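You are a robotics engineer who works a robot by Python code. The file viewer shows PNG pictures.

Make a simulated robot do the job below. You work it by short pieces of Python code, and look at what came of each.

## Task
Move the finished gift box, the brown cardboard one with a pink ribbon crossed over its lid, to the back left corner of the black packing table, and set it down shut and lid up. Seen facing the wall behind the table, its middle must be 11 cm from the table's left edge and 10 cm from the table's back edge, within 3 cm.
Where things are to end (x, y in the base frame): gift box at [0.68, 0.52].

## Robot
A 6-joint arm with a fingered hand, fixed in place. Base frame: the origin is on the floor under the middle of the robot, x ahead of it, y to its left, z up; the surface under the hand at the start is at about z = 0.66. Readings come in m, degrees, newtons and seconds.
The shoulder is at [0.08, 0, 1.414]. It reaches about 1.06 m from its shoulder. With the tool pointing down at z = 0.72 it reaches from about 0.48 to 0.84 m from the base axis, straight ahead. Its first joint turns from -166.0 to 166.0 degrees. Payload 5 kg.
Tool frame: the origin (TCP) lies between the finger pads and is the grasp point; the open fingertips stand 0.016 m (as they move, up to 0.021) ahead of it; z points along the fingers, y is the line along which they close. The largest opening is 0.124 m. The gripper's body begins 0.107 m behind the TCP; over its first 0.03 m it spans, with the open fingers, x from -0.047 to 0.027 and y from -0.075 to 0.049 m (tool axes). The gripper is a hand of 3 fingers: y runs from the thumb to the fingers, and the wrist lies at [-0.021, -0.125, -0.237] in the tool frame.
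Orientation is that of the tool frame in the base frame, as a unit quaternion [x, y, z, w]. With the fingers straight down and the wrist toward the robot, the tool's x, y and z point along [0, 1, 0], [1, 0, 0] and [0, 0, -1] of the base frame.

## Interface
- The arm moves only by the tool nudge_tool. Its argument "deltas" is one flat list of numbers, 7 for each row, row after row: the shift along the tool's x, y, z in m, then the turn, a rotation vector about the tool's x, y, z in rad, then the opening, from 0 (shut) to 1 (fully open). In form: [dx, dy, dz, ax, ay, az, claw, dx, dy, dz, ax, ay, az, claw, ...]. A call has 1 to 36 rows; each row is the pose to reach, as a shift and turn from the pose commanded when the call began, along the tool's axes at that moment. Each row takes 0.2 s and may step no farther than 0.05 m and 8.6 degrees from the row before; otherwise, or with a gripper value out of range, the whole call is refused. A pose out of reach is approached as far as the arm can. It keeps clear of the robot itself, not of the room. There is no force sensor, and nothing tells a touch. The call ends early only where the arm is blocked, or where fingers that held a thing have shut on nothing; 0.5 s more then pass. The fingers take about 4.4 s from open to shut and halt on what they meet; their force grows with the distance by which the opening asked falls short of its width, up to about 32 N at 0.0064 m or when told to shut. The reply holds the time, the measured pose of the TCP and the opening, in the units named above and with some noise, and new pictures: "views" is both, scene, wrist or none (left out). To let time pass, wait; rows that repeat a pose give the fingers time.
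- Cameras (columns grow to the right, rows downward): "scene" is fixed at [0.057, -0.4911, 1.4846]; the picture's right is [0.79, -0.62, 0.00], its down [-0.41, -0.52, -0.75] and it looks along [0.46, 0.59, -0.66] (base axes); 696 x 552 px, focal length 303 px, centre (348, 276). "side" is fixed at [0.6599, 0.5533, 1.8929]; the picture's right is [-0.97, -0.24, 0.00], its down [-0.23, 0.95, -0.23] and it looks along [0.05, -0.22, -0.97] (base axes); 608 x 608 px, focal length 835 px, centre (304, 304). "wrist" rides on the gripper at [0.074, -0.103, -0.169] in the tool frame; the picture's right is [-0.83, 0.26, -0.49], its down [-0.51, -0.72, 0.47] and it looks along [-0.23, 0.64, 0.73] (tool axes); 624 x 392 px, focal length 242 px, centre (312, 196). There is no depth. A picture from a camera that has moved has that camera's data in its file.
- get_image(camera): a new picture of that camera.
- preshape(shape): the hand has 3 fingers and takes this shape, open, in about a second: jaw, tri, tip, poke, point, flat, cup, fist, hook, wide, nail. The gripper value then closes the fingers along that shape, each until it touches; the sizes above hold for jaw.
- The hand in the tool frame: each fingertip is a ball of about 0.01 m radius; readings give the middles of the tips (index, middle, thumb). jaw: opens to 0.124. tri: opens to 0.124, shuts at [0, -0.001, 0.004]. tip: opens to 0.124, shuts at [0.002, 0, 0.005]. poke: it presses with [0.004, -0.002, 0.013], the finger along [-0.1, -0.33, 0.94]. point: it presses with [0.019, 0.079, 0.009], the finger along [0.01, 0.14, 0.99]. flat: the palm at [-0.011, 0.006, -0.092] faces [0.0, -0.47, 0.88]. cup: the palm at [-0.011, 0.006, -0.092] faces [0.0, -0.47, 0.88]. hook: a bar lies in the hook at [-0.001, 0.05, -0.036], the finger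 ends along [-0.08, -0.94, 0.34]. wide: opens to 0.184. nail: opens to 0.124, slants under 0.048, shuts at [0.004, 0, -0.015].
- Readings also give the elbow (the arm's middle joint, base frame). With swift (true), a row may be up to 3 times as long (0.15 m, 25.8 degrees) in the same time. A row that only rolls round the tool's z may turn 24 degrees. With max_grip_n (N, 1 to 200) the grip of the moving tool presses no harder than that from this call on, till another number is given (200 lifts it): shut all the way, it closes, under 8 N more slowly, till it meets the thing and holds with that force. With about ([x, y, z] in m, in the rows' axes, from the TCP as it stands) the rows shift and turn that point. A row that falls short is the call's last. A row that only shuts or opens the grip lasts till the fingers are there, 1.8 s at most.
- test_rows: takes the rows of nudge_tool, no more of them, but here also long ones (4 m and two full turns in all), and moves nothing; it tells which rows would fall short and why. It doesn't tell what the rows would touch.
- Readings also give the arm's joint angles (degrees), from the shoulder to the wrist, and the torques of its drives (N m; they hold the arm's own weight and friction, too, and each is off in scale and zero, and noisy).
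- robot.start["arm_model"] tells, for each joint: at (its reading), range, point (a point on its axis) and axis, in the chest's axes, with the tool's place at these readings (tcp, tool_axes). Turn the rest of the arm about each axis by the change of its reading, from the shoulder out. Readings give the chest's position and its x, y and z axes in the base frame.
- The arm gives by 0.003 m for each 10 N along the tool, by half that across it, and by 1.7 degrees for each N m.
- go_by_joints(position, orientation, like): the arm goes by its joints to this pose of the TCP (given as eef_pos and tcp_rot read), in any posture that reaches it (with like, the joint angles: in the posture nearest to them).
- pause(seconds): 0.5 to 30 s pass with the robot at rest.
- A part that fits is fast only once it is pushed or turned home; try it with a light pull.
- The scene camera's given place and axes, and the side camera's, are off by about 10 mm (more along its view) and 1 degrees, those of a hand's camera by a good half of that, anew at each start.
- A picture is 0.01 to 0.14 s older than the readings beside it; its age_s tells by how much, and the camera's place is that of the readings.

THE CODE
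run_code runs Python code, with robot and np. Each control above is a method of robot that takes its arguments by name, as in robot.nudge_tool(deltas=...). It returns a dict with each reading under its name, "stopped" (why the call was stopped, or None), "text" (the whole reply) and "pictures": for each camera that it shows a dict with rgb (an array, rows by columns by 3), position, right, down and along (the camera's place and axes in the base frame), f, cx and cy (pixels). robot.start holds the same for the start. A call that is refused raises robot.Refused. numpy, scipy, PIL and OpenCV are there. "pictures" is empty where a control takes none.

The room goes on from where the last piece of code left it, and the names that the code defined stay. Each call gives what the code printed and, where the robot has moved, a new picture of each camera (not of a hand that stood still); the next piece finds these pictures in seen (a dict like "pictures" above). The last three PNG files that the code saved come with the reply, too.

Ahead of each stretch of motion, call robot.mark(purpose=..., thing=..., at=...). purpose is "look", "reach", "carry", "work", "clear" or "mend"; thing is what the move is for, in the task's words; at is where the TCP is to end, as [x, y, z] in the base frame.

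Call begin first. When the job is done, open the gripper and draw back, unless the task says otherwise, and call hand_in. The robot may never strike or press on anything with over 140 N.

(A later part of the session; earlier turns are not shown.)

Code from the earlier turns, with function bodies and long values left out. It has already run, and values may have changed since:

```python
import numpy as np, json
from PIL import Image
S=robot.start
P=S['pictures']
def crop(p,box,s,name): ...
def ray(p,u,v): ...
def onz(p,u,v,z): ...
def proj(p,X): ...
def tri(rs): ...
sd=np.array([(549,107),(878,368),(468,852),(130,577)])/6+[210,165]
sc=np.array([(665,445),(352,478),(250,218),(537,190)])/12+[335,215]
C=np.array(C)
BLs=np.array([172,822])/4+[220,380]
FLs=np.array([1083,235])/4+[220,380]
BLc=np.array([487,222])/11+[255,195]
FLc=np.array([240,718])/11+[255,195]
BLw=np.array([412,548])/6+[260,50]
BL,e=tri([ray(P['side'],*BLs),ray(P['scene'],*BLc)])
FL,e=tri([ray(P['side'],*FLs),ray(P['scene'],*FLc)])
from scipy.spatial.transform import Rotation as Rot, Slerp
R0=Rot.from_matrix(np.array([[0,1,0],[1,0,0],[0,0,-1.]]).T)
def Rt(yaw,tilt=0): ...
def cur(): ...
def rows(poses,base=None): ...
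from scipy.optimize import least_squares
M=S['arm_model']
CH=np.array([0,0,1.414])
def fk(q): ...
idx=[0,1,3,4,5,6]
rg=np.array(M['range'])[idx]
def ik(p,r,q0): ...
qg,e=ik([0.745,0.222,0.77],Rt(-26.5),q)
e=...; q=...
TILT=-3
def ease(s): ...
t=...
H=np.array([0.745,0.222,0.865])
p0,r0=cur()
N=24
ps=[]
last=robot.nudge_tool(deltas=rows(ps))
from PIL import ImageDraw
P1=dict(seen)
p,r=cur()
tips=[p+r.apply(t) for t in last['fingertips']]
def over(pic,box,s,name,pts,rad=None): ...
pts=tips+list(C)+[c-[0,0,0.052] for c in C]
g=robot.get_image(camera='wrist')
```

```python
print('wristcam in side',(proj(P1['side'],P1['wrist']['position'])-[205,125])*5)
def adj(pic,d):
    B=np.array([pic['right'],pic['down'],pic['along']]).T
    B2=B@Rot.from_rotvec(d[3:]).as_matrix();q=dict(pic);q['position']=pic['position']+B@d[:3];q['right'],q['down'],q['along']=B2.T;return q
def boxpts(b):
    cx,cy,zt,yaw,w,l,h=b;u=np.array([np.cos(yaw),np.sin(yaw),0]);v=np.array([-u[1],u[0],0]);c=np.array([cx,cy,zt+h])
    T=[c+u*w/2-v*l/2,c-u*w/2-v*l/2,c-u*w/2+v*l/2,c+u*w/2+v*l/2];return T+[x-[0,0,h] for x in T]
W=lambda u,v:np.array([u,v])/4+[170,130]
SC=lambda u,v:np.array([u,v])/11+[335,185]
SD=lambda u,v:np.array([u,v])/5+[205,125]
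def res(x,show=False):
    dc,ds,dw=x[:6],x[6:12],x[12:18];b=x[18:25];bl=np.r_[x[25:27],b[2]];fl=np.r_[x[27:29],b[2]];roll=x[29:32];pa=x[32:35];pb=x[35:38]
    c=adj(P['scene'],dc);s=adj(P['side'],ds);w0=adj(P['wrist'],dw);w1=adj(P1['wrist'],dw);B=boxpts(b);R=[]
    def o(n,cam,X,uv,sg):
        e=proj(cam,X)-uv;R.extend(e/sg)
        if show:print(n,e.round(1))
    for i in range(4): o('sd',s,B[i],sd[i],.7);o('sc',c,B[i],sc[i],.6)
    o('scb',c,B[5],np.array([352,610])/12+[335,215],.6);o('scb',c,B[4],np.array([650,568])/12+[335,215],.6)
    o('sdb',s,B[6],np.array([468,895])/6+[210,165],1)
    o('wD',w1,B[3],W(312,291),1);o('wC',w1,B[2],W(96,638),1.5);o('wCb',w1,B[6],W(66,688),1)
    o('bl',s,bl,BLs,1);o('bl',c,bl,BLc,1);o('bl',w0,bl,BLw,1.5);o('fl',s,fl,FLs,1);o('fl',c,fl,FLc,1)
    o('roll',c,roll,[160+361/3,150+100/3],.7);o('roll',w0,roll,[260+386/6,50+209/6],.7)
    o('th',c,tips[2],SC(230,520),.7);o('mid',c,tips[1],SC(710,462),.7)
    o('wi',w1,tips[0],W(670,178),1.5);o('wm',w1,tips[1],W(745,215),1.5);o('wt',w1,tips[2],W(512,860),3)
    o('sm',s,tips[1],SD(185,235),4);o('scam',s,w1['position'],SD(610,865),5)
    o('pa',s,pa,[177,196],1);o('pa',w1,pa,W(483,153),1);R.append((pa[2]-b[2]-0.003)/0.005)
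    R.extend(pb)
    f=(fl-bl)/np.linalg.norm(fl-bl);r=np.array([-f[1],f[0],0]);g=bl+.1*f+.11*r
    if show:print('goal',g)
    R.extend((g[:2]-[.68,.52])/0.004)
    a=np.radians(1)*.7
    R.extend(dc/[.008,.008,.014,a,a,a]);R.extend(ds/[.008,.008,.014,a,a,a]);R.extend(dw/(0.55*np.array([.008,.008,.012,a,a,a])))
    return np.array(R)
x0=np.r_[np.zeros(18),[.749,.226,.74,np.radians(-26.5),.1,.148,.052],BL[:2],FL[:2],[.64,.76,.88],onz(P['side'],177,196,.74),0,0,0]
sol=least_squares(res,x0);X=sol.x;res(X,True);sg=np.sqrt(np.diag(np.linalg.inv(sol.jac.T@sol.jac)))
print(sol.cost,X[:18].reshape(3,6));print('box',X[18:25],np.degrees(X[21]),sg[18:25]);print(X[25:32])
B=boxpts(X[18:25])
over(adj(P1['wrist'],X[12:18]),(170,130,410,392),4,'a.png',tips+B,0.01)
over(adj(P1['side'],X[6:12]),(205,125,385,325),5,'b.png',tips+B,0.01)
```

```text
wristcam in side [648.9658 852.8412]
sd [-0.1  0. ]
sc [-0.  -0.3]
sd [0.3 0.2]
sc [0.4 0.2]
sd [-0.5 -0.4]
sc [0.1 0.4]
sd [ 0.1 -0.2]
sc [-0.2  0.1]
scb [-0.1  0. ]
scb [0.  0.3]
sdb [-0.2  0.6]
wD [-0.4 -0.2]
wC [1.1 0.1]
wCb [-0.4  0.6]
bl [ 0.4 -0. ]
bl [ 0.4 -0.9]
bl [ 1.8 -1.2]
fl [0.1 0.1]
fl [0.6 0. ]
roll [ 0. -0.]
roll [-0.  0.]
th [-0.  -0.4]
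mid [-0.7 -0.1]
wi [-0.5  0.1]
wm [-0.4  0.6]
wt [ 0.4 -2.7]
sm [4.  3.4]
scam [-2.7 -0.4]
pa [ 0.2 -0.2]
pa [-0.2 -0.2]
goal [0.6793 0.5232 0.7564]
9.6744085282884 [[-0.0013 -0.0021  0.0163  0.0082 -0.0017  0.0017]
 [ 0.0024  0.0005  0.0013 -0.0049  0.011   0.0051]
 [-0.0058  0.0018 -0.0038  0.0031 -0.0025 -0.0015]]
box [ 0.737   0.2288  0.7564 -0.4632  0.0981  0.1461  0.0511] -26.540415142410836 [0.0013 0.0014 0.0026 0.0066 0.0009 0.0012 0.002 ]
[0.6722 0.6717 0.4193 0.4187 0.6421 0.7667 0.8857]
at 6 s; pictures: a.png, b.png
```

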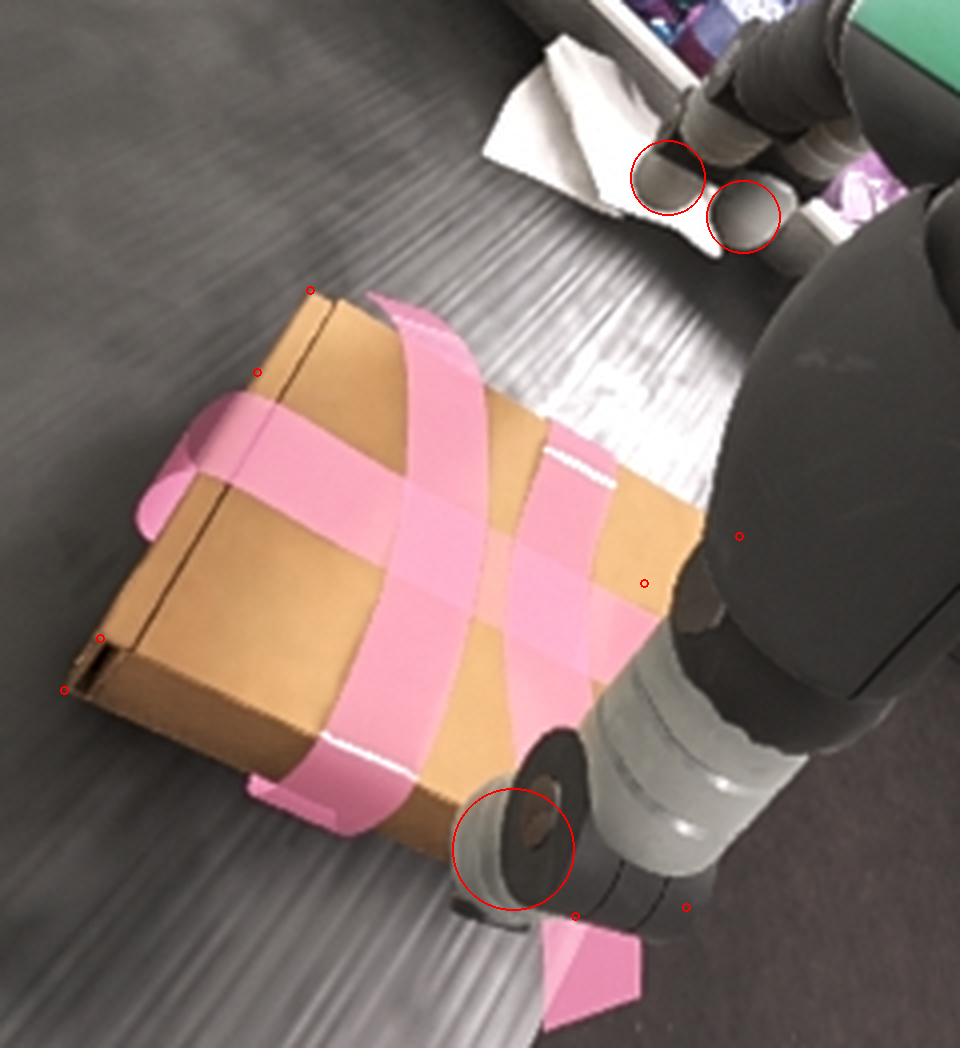

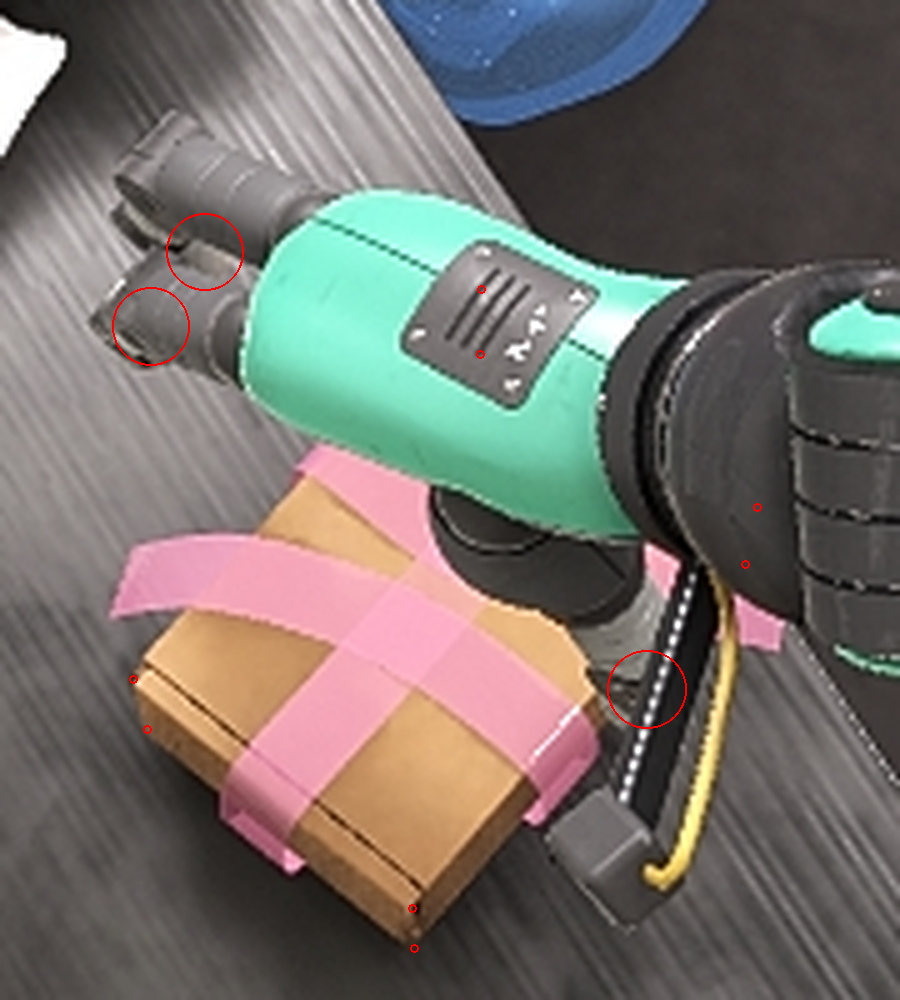

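```python
G=np.array([0.738,0.2305,0.785])
robot.mark(purpose='reach',thing='gift box',at=G.tolist())
p0,r0=cur();N=8;ps=[]
for i in range(1,N+1):
    p=p0+(G-p0)*ease(min(1,i/5));p[2]=p0[2]+(G[2]-p0[2])*ease(i/N)
    ps.append((p,Rt(-26.5,TILT),0.82-0.09*i/N))
last=robot.nudge_tool(deltas=rows(ps),views='both');print(last['text'],last['stopped'])
p,r=cur();tips2=[p+r.apply(t) for t in last['fingertips']];print(tips2)
Q=last['pictures']
over(adj(Q['wrist'],X[12:18]),(170,100,450,392),4,'a.png',tips2+B,0.01)
over(adj(Q['scene'],X[0:6]),(335,185,420,275),11,'b.png',tips2+B,0.01)
```

```text
t: 8.3
eef_pos: [0.7366, 0.229, 0.784]
tcp_rot: [0.85, 0.526, 0.014, 0.022]
gripper_width: 0.1387
shape: wide
fingertips: [[0.0089, 0.0728, 0.0023], [-0.0164, 0.078, -0.0001], [-0.0003, -0.0705, 0.0011]]
joint angles: [-27.4, 27.1, 0.0, 61.7, -34.5, -66.8, 61.6]
joint torques: [-6.44, 29.01, -2.48, 11.15, -0.99, 0.78, 0.33]
elbow: [0.2784, 0.1034, 1.0628]
joints allow a turn about the tool's z of: [40.0, -120.0]
chest position: [-0.0003, -0.0005, 1.4139]
chest axes: [[1.0, 0.0004, 0.0], [-0.0004, 1.0, 0.0], [0.0, 0.0, 1.0]] None
[array([0.8057, 0.2045, 0.7855]), array([0.799 , 0.1796, 0.7882]), array([0.6735, 0.2601, 0.7792])]
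at 8 s; pictures: scene, wrist, side, a.png, b.png
```

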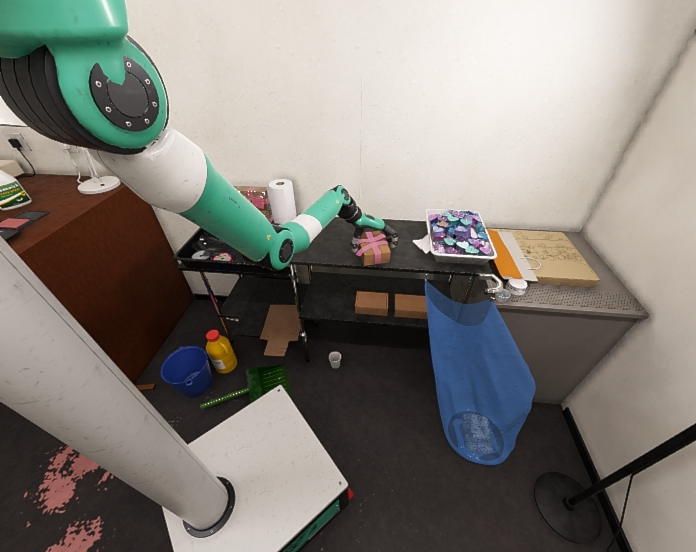

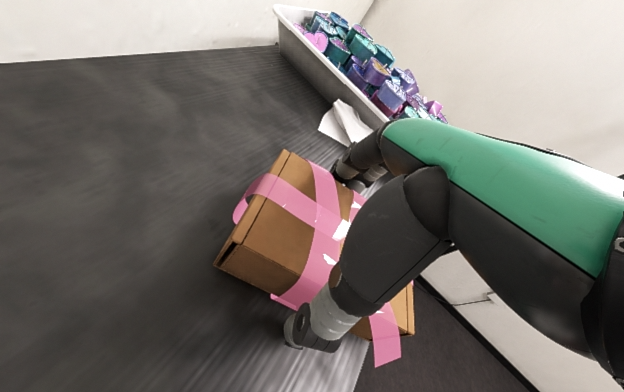

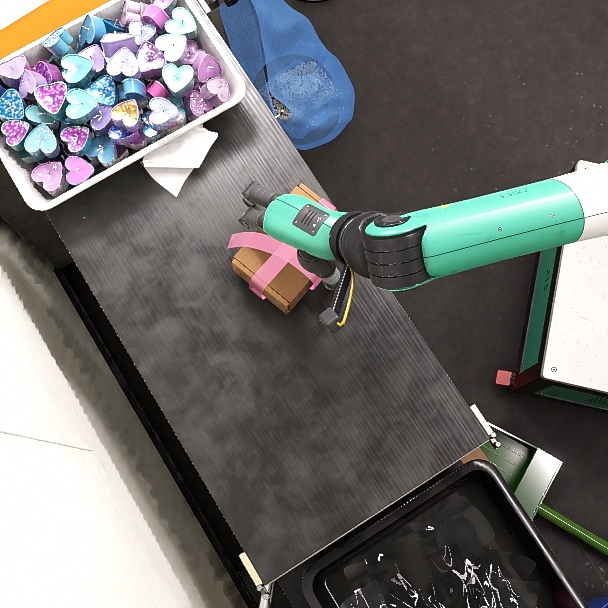

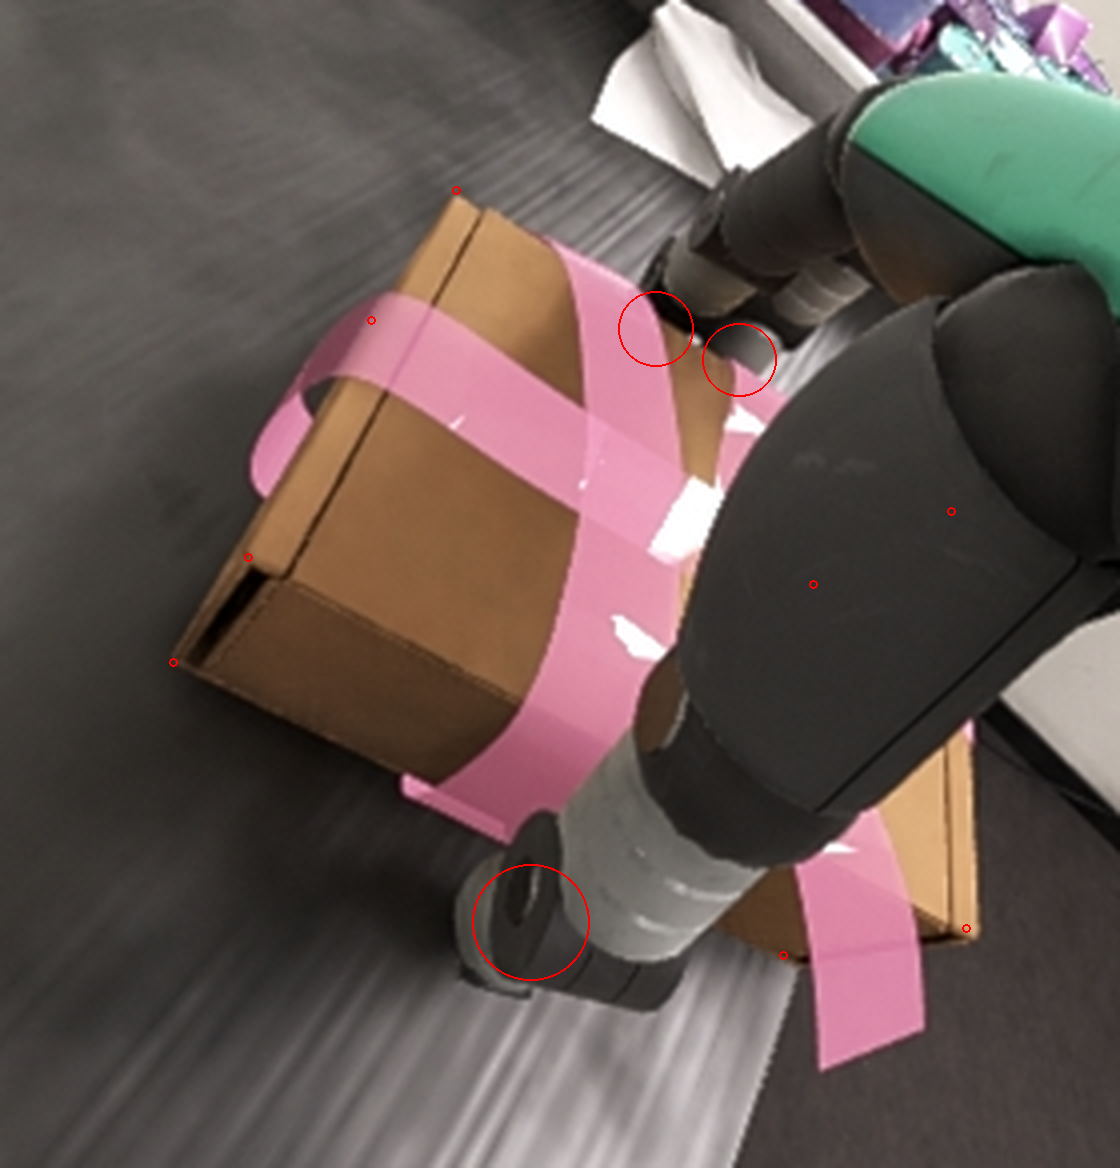

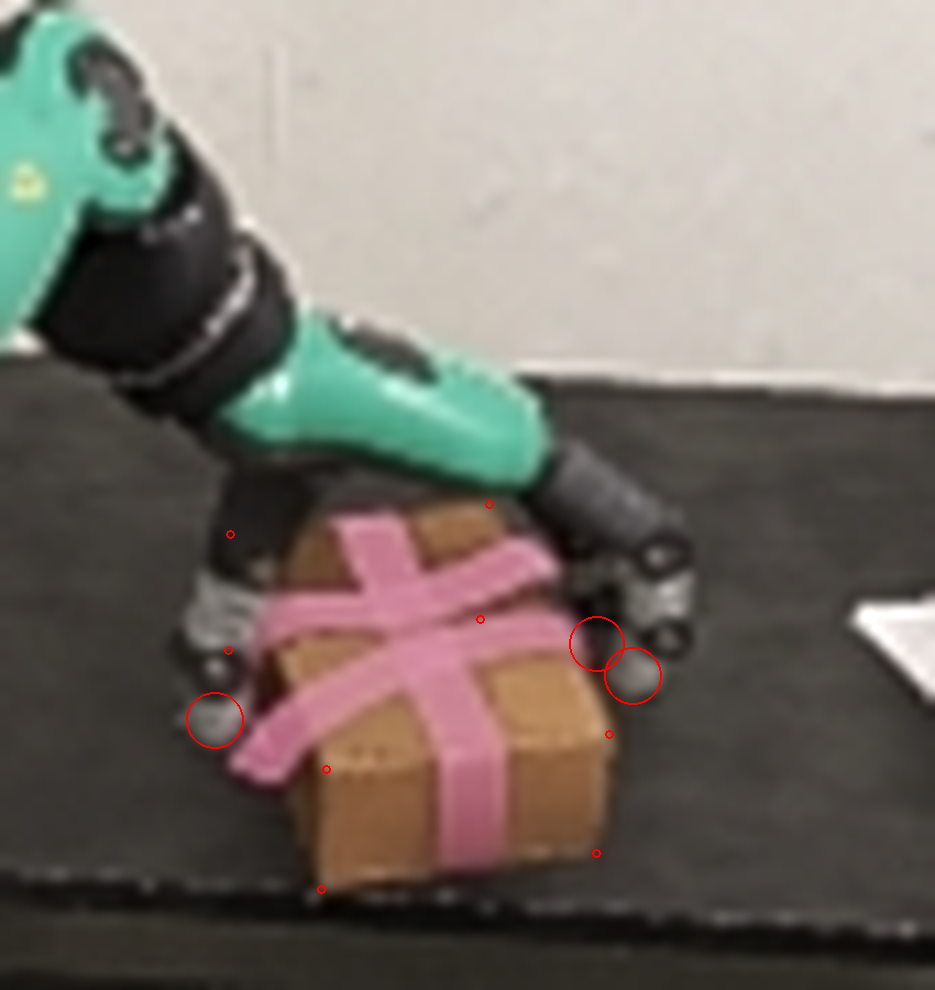

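```python
last=robot.nudge_tool(deltas=[0,0,0,0,0,0,0],max_grip_n=15,views='both');print(last['text'],last['stopped'])
LG=last
p,r=cur();tips2=[p+r.apply(t) for t in last['fingertips']];print(tips2)
Q=last['pictures'];QG=Q
over(adj(Q['wrist'],X[12:18]),(170,100,450,392),4,'a.png',tips2+B,0.01)
over(adj(Q['scene'],X[0:6]),(335,185,420,275),11,'b.png',tips2+B,0.01)
```

```text
t: 11.4
eef_pos: [0.738, 0.2302, 0.7867]
tcp_rot: [0.85, 0.526, 0.015, 0.022]
gripper_width: 0.1125
shape: wide
fingertips: [[0.009, 0.055, 0.0071], [-0.0163, 0.0535, 0.0054], [0.0011, -0.0713, 0.0036]]
joint angles: [-27.4, 27.1, 0.0, 62.0, -34.4, -66.9, 61.5]
joint torques: [-5.02, 27.77, -2.29, 9.85, -0.92, 0.08, 0.13]
elbow: [0.2784, 0.1034, 1.0628]
joints allow a turn about the tool's z of: [40.0, -120.0]
chest position: [-0.0004, -0.0005, 1.4139]
chest axes: [[1.0, 0.0004, 0.0001], [-0.0004, 1.0, 0.0], [-0.0001, 0.0, 1.0]] None
[array([0.7915, 0.2136, 0.7826]), array([0.7788, 0.1917, 0.7841]), array([0.6749, 0.2629, 0.7793])]
at 11 s; pictures: scene, wrist, side, a.png, b.png
```

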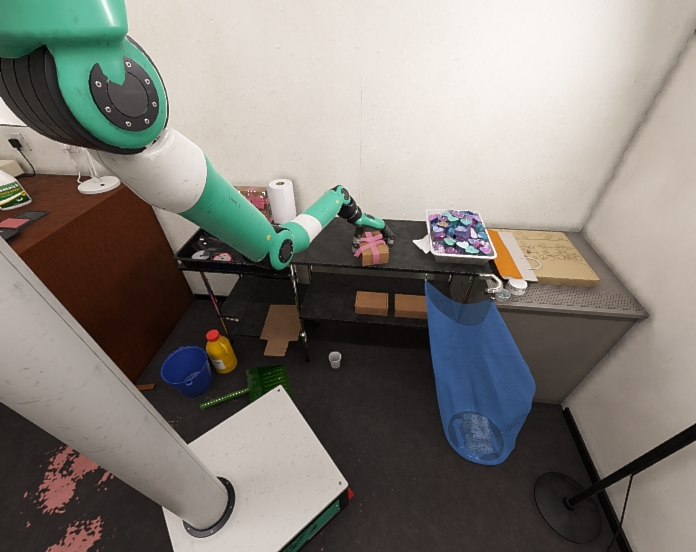

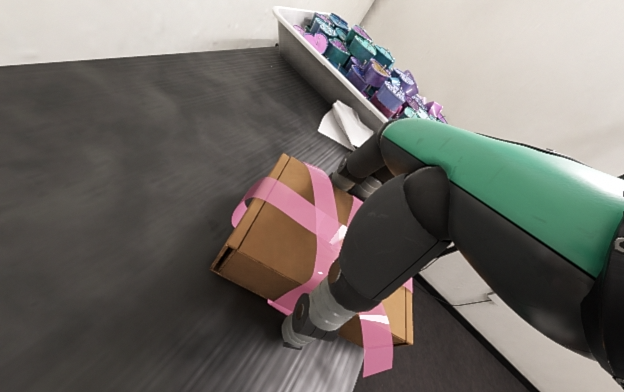

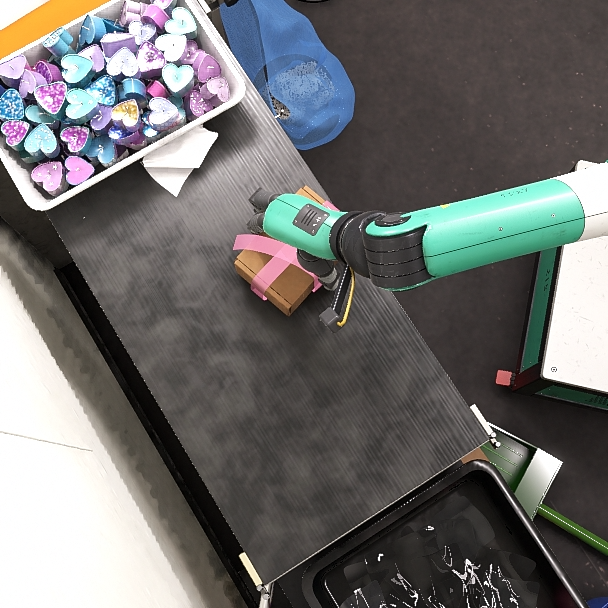

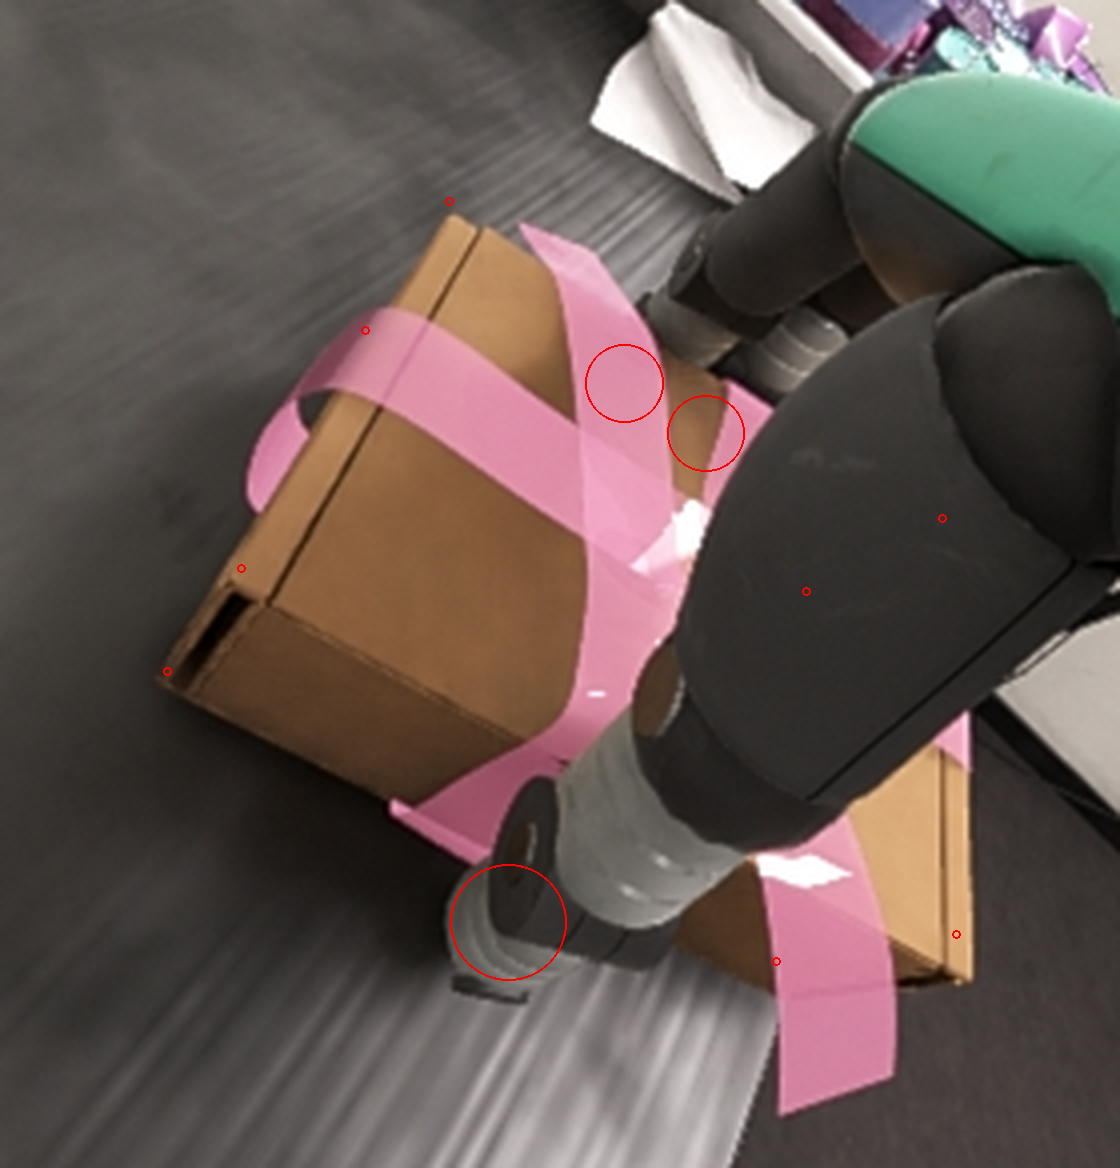

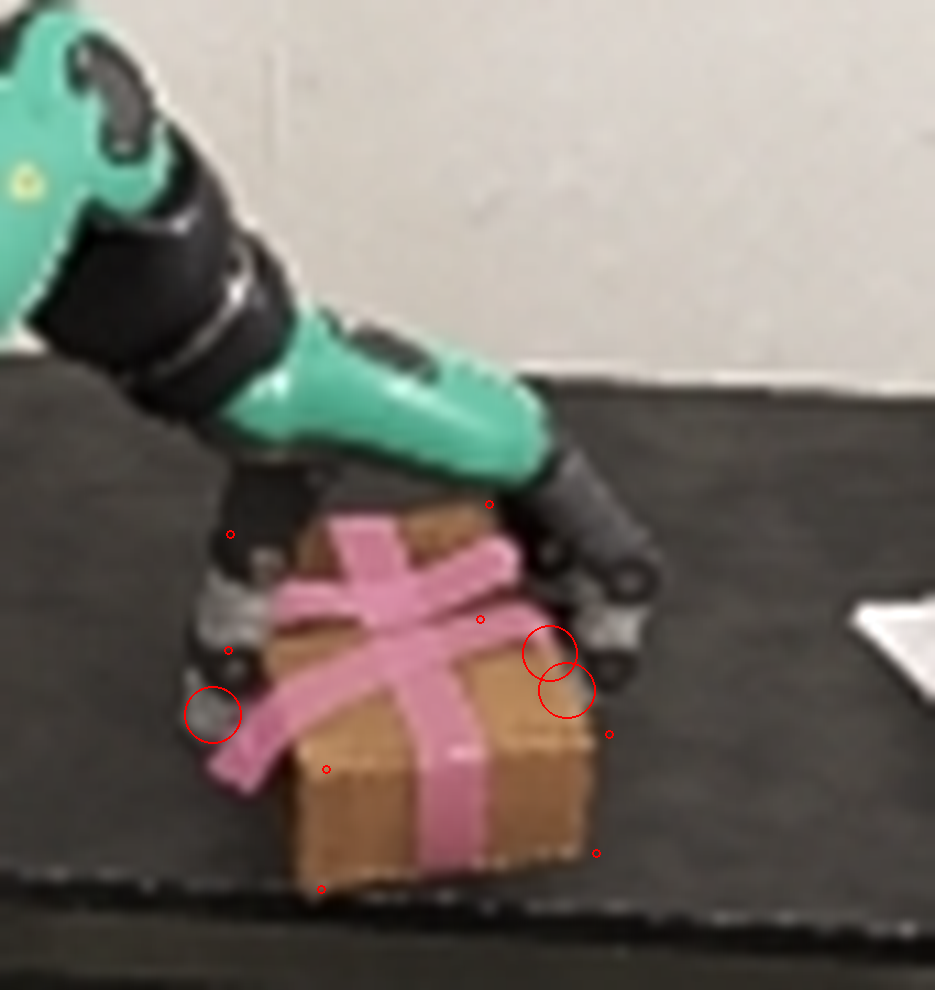

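```python
robot.mark(purpose='carry',thing='gift box',at=[0.683,0.525,0.787])
pc=np.array([0.7372,0.2296,0.785]);rc=Rt(-26.5,TILT)
U=pc+[0,0.006,0.05];N=7;ps=[]
for i in range(1,N+1):
    s=ease(i/N);ps.append((pc+(U-pc)*[s*s,s*s,s],rc,0))
last=robot.nudge_tool(deltas=rows(ps,(pc,rc)),views='both');print(last['text'],last['stopped']);pc=U
p,r=cur();tips2=[p+r.apply(t) for t in last['fingertips']];print(tips2)
Q=last['pictures']
B2=[b+(p-LG['eef_pos'])+[-0.0045,0.0025,0] for b in B]
over(adj(Q['wrist'],X[12:18]),(170,100,450,392),4,'a.png',tips2+B2,0.01)
over(adj(Q['scene'],X[0:6]),(335,185,420,275),11,'b.png',tips2+B2,0.01)
```

```text
t: 13.3
eef_pos: [0.7376, 0.237, 0.8357]
tcp_rot: [0.85, 0.526, 0.014, 0.022]
gripper_width: 0.1044
shape: wide
fingertips: [[0.0072, 0.055, 0.006], [-0.0163, 0.0535, 0.0054], [0.0016, -0.0685, 0.0044]]
joint angles: [-27.9, 27.0, 0.0, 69.7, -33.0, -73.7, 57.4]
joint torques: [-6.08, 30.43, -2.17, 11.55, -1.17, 0.86, 0.22]
elbow: [0.2762, 0.1044, 1.0635]
joints allow a turn about the tool's z of: [50.0, -130.0]
chest position: [-0.0002, -0.0004, 1.4139]
chest axes: [[1.0, 0.0004, -0.0001], [-0.0004, 1.0, -0.0001], [0.0001, 0.0001, 1.0]] None
[array([0.7902, 0.2188, 0.8326]), array([0.7784, 0.1985, 0.8331]), array([0.6773, 0.2689, 0.8277])]
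at 13 s; pictures: scene, wrist, side, a.png, b.png
```

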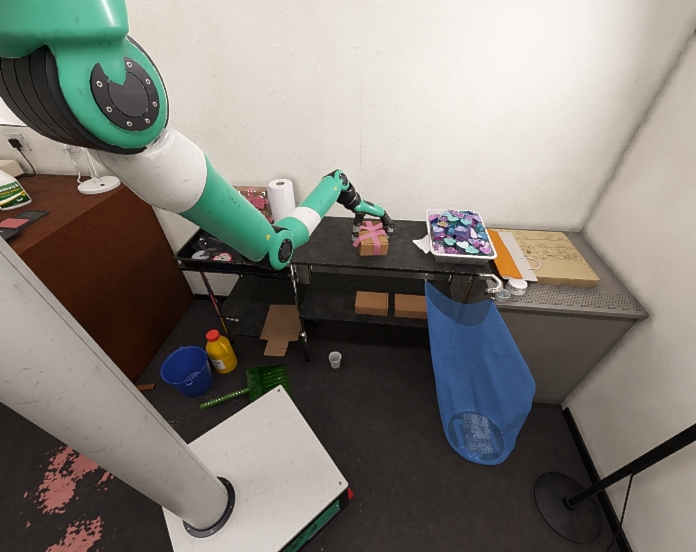

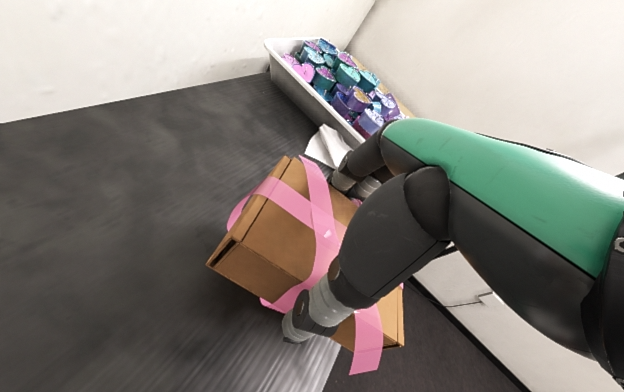

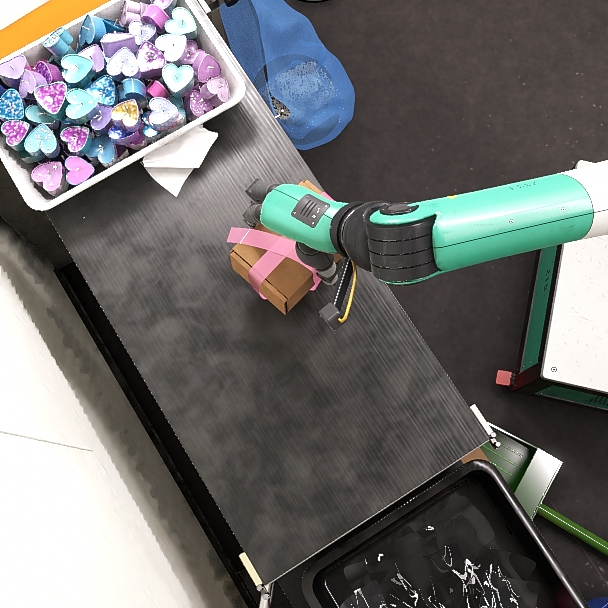

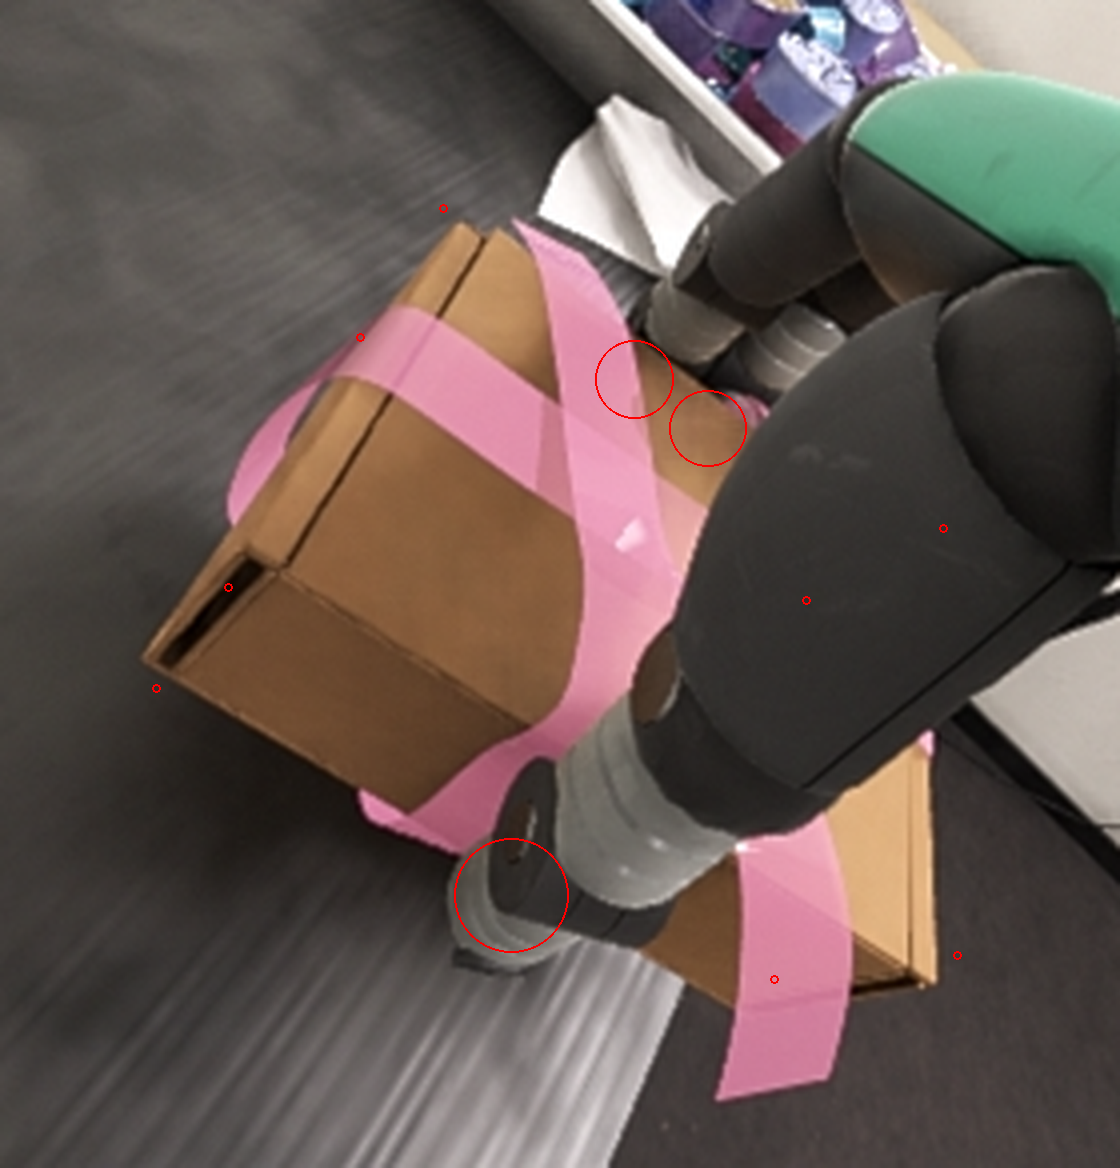

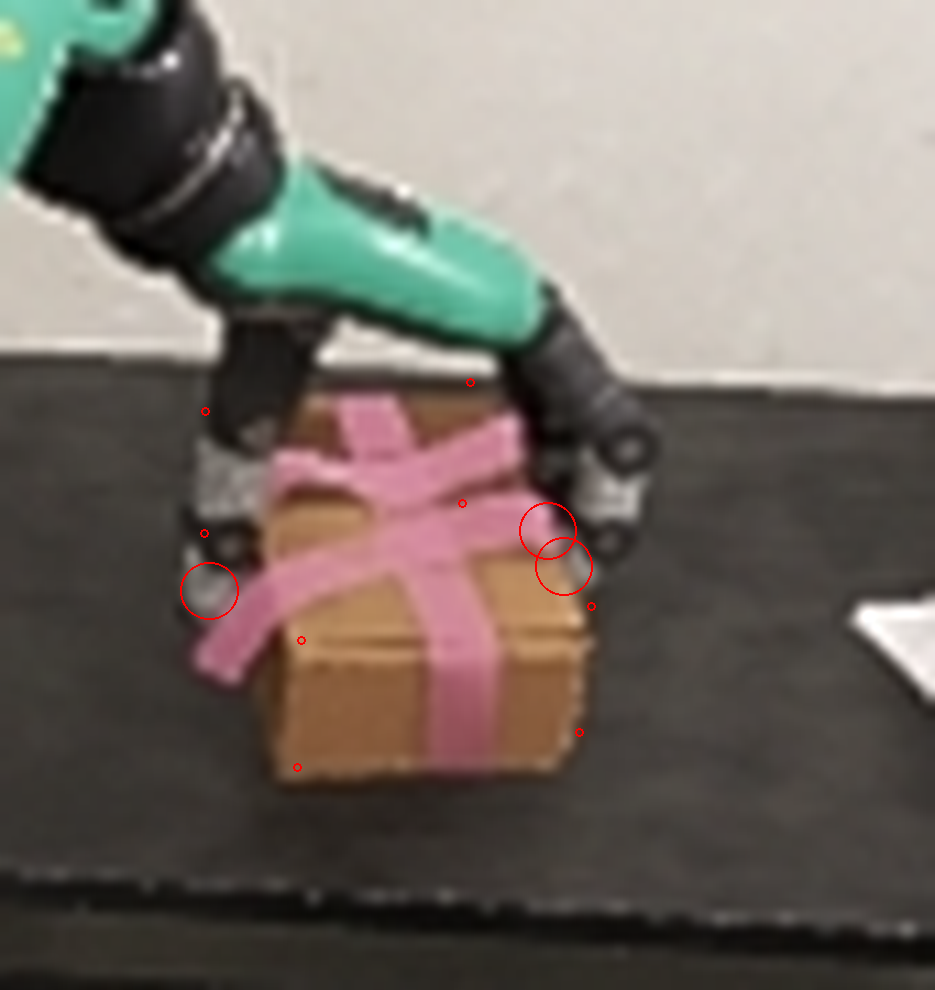

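```python
w_,l_,h_=X[22:25]
Lc=np.array([[w_/2,-l_/2,h_/2],[-w_/2,-l_/2,h_/2],[-w_/2,l_/2,h_/2],[w_/2,l_/2,h_/2]]);Lc=np.r_[Lc,Lc*[1,1,-1]]
W2=lambda u,v:np.array([u,v])/4+[170,100]
def fitbox(obs,c0,yaw0):
    def F(x):
        Pn=x[:3]+Rot.from_euler('ZYX',x[3:],degrees=True).apply(Lc)
        return np.concatenate([(proj(cam,Pn[i])-uv) for cam,i,uv in obs])
    s=least_squares(F,np.r_[c0,yaw0,0,0]);print('res',s.fun.round(1));return s.x,s.x[:3]+Rot.from_euler('ZYX',s.x[3:],degrees=True).apply(Lc)
wc=adj(QG['wrist'],X[12:18]);cc=adj(Q['scene'],X[:6]);sdc=adj(P['side'],X[6:12])
xg,Bg=fitbox([(wc,3,W2(452,213)),(wc,2,W2(226,580)),(wc,6,W2(155,680)),(wc,1,W2(972,982)),(cc,0,SC(594,735)),(cc,1,SC(303,768)),(cc,5,SC(300,895)),(cc,4,SC(582,855))],[.737,.23,.78],-26);print('on table',xg)
wc=adj(Q['wrist'],X[12:18])
xb,Bn=fitbox([(wc,3,W2(461,222)),(wc,2,W2(245,546)),(wc,6,W2(141,657)),(wc,1,W2(937,986)),(cc,0,SC(590,640)),(cc,1,SC(294,655)),(cc,5,SC(278,780)),(cc,4,SC(560,768))],[.737,.23,.83],-26);print('lifted',xb);print(Bn)
rb=Rot.from_euler('ZYX',xb[3:],degrees=True)
cin=r.inv().apply(xb[:3]-p);rin=r.inv()*rb;print(cin)
rP=Rot.from_euler('z',45,degrees=True)*rin.inv();pP=np.array([0.68,0.521,xg[2]])-rP.apply(cin)
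print(pP,(rP*R0.inv()).as_euler('ZYX',degrees=True),ik(pP,rP,qg))
sp=dict(sdc);sp['rgb']=seen['side']['rgb']
over(sp,(205,150,385,330),5,'a.png',list(Bn))
w3=dict(wc);w3['rgb']=seen['wrist']['rgb']
over(w3,(170,100,450,392),4,'b.png',list(Bn))
```

```text
res [ 0.8 -0.3 -0.1 -0.3  0.5  1.2 -0.8 -0.4 -0.6 -0.2 -0.1 -0.6 -0.3 -1.1
 -0.6 -0.1]
on table [  0.7313   0.2309   0.7846 -28.4887   0.1543  -0.7681]
res [ 0.7 -0.6 -0.2 -0.5  0.9  1.5 -0.8 -0.6 -1.1  0.4 -0.8 -0.5 -0.8 -0.8
 -0.7 -0.3]
lifted [  0.7304   0.2387   0.8272 -30.3151   4.2767   3.0147]
[[0.7365 0.1491 0.8452]
 [0.6521 0.1985 0.8525]
 [0.7262 0.3241 0.8602]
 [0.8106 0.2747 0.8529]
 [0.7346 0.1534 0.7943]
 [0.6501 0.2027 0.8016]
 [0.7242 0.3284 0.8092]
 [0.8087 0.279  0.8019]]
[-0.0017 -0.0077  0.0081]
[0.6827 0.5274 0.7934] [49.2174 -7.0438 -3.2797] (array([-38.6459,  39.926 ,   0.    ,  39.4639,   8.1366, -35.7156,
       -16.2036]), np.float64(3.7218338554085117e-16))
at 13 s; pictures: a.png, b.png
```

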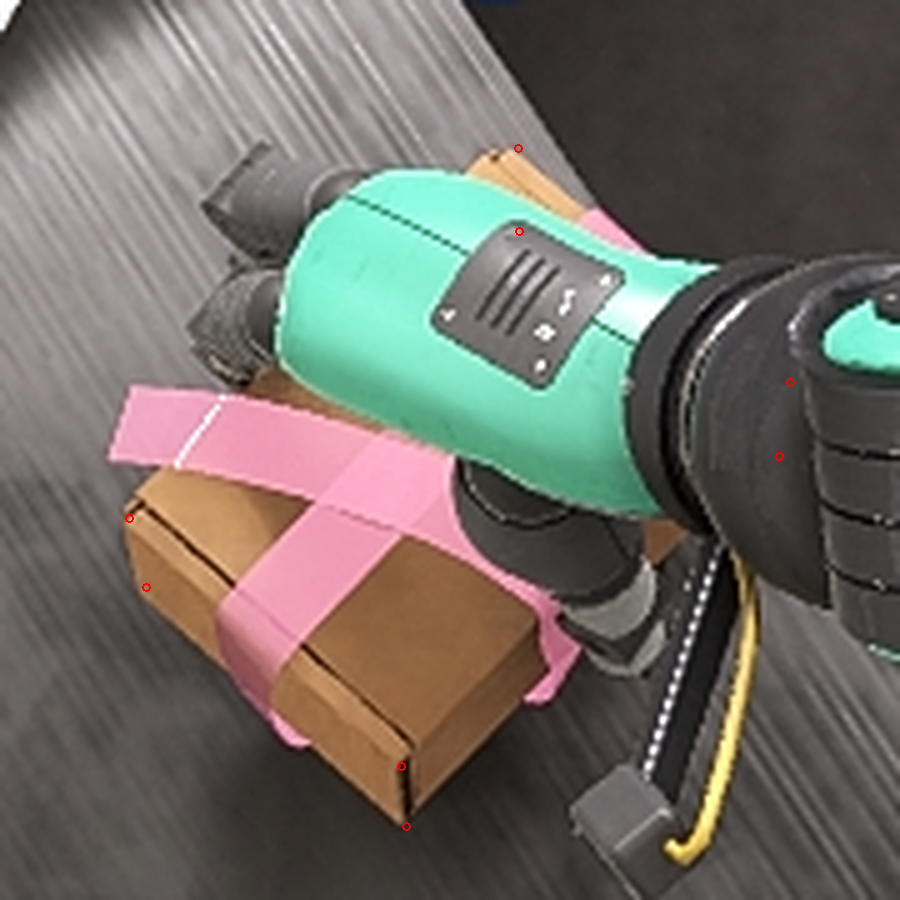

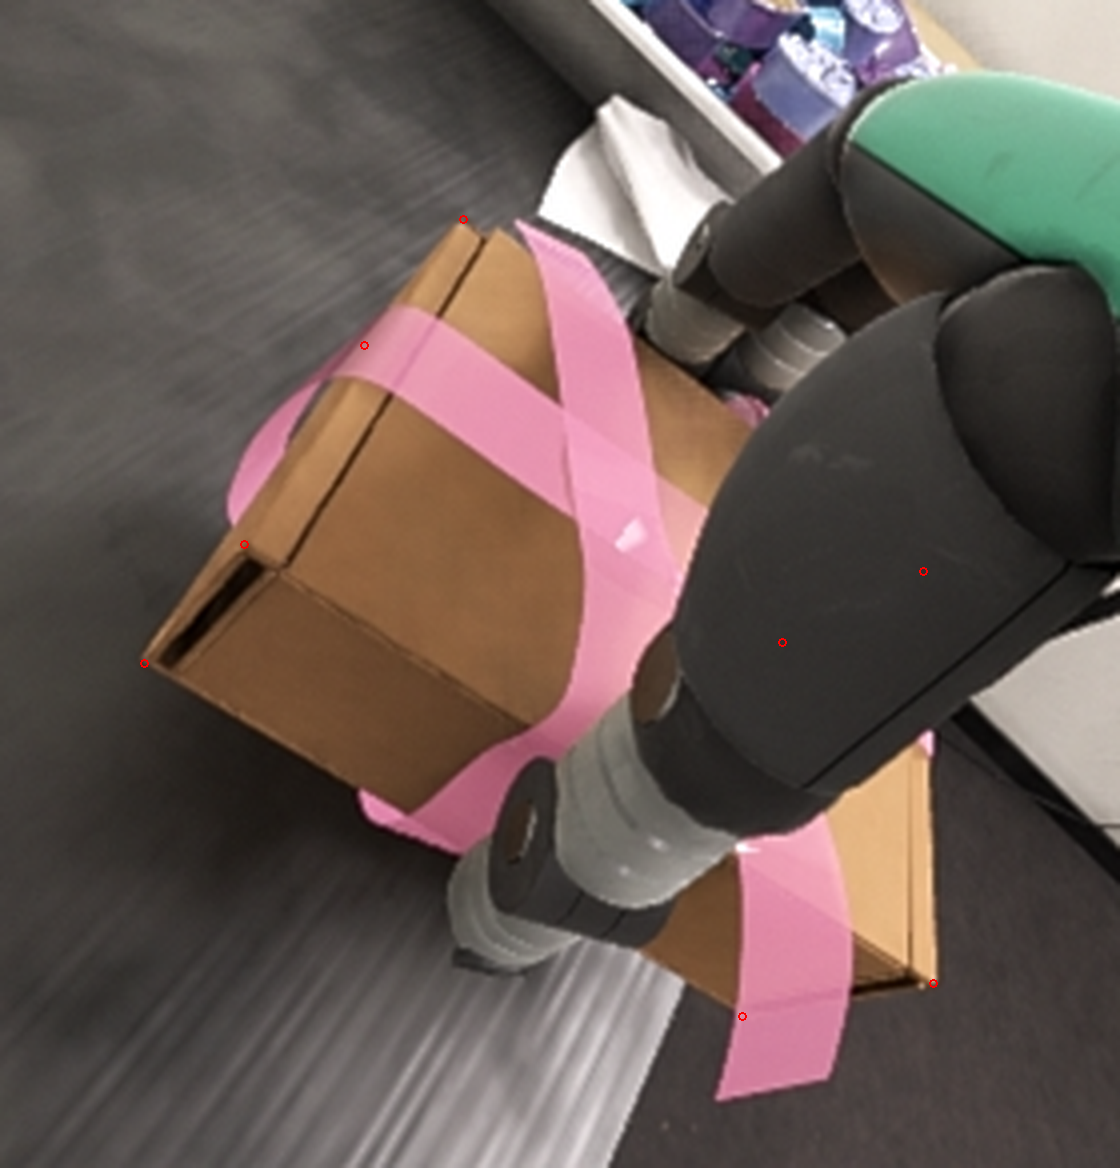

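```python
g=robot.get_image(camera='wrist');print({k:v for k,v in g.items() if k!='pictures'})
ims=[QG['wrist'],Q['wrist'],g['pictures']['wrist']]
o=Image.new('RGB',(1440,560))
for i,pic in enumerate(ims): o.paste(Image.fromarray(pic['rgb']).crop((255,135,315,205)).resize((480,560),Image.LANCZOS),(480*i,0))
o.save('a.png')
g2=robot.get_image(camera='scene')
o=Image.new('RGB',(1440,560))
for i,(pic,dy) in enumerate([(QG['scene'],10),(Q['scene'],0),(g2['pictures']['scene'],0)]): o.paste(Image.fromarray(pic['rgb']).crop((350,208+dy,398,264+dy)).resize((480,560),Image.LANCZOS),(480*i,0))
o.save('b.png')
```

```text
{'stopped': None, 'text': 'taken', 'taken': ''}
at 13 s; pictures: a.png, b.png
```

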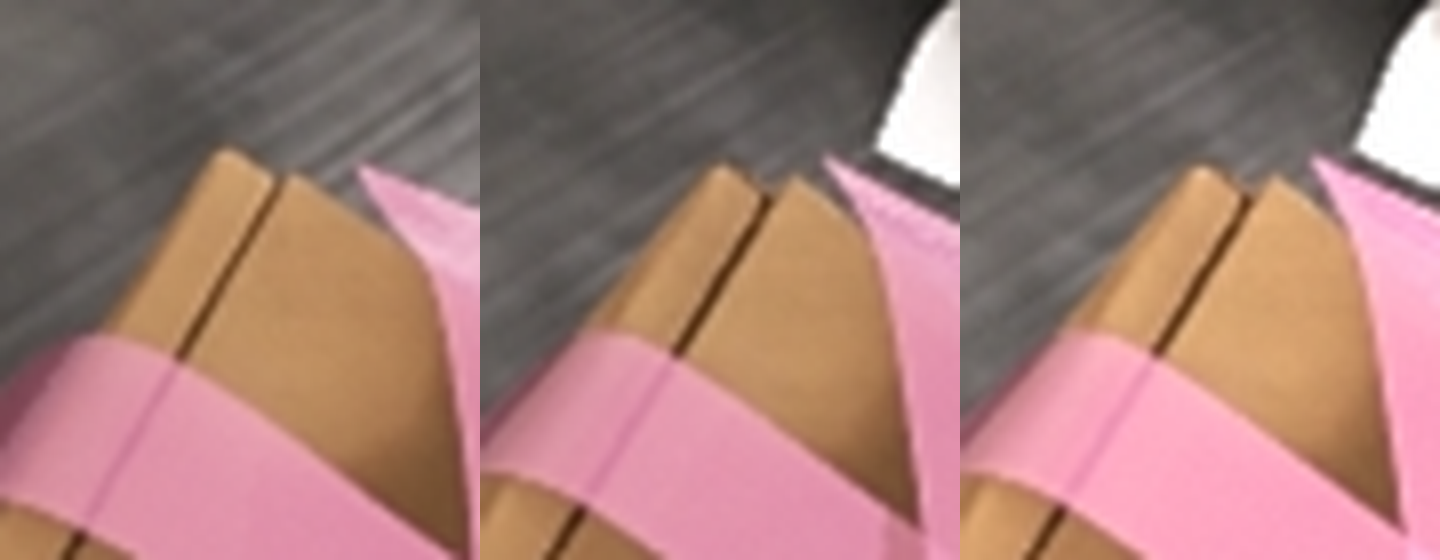

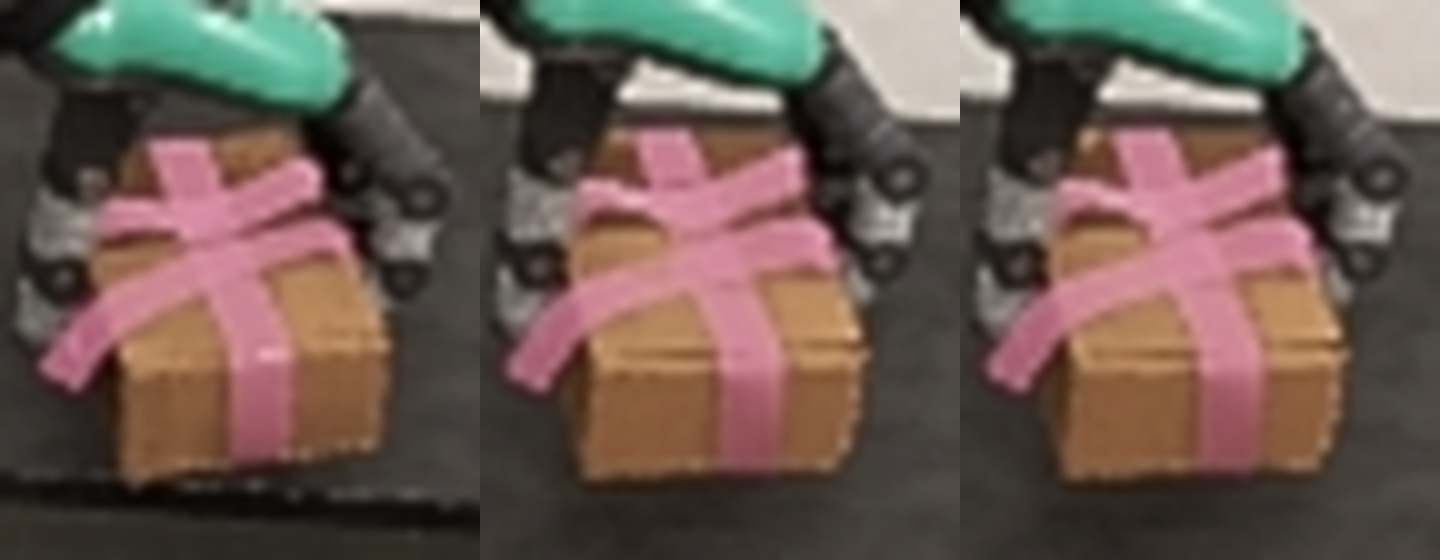

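```python
rP=Rot.from_euler('ZYX',[48.5,-6,-2.5],degrees=True)*R0
pP=np.array([0.68,0.521,xg[2]])-rP.apply(cin);Hh=pP+[0,0,0.02];print(pP)
robot.mark(purpose='carry',thing='gift box',at=pP.round(3).tolist())
N=18;sl=Slerp([0,1],Rot.concatenate([rc,rP]));ps=[]
for i in range(1,N+1):
    s=ease(i/N);q_=pc+(Hh-pc)*s;q_[2]=pc[2]+(Hh[2]-pc[2])*ease(max(0,(i-9)/9));ps.append((q_,sl(s),0))
D=rows(ps,(pc,rc));t=robot.test_rows(deltas=D+rows([(pP-[0,0,0.01],rP,0)],(pc,rc)));print(t['text'])
assert 'every row is in reach' in t['text']
last=robot.nudge_tool(deltas=D,views='both');print(last['text'],last['stopped']);pc,rc=Hh,rP
p,r=cur();tips2=[p+r.apply(t) for t in last['fingertips']];print(tips2)
Q=last['pictures']
B2=list(p+r.apply(cin)+(r*rin).apply(Lc))
over(adj(Q['wrist'],X[12:18]),(170,100,450,392),4,'a.png',tips2+B2,0.01)
over(adj(Q['scene'],X[0:6]),(275,170,360,260),11,'b.png',tips2+B2,0.01)
```

```text
[0.683  0.5274 0.7933]
every row is in reach
fingertips at the last pose, as now bent (base frame): [[0.715, 0.575, 0.783], [0.732, 0.557, 0.784], [0.639, 0.478, 0.773]]
t: 17.5
eef_pos: [0.6838, 0.5282, 0.8151]
tcp_rot: [0.359, 0.932, 0.041, 0.039]
gripper_width: 0.1043
shape: wide
fingertips: [[0.0072, 0.055, 0.006], [-0.0163, 0.0535, 0.0054], [0.0016, -0.0685, 0.0044]]
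joint angles: [-38.7, 39.6, 0.0, 43.9, 6.6, -40.9, -13.4]
joint torques: [-5.69, 34.6, -2.44, 12.34, 0.39, 1.5, 0.18]
elbow: [0.3112, 0.1858, 1.1195]
joints allow a turn about the tool's z of: [60.0, -30.0]
chest position: [-0.0002, -0.0004, 1.4139]
chest axes: [[1.0, 0.0004, -0.0001], [-0.0004, 1.0, -0.0001], [0.0001, 0.0001, 1.0]] None
[array([0.7157, 0.574 , 0.8146]), array([0.732, 0.557, 0.816]), array([0.6375, 0.4789, 0.8035])]
at 17 s; pictures: scene, wrist, side, a.png, b.png
```

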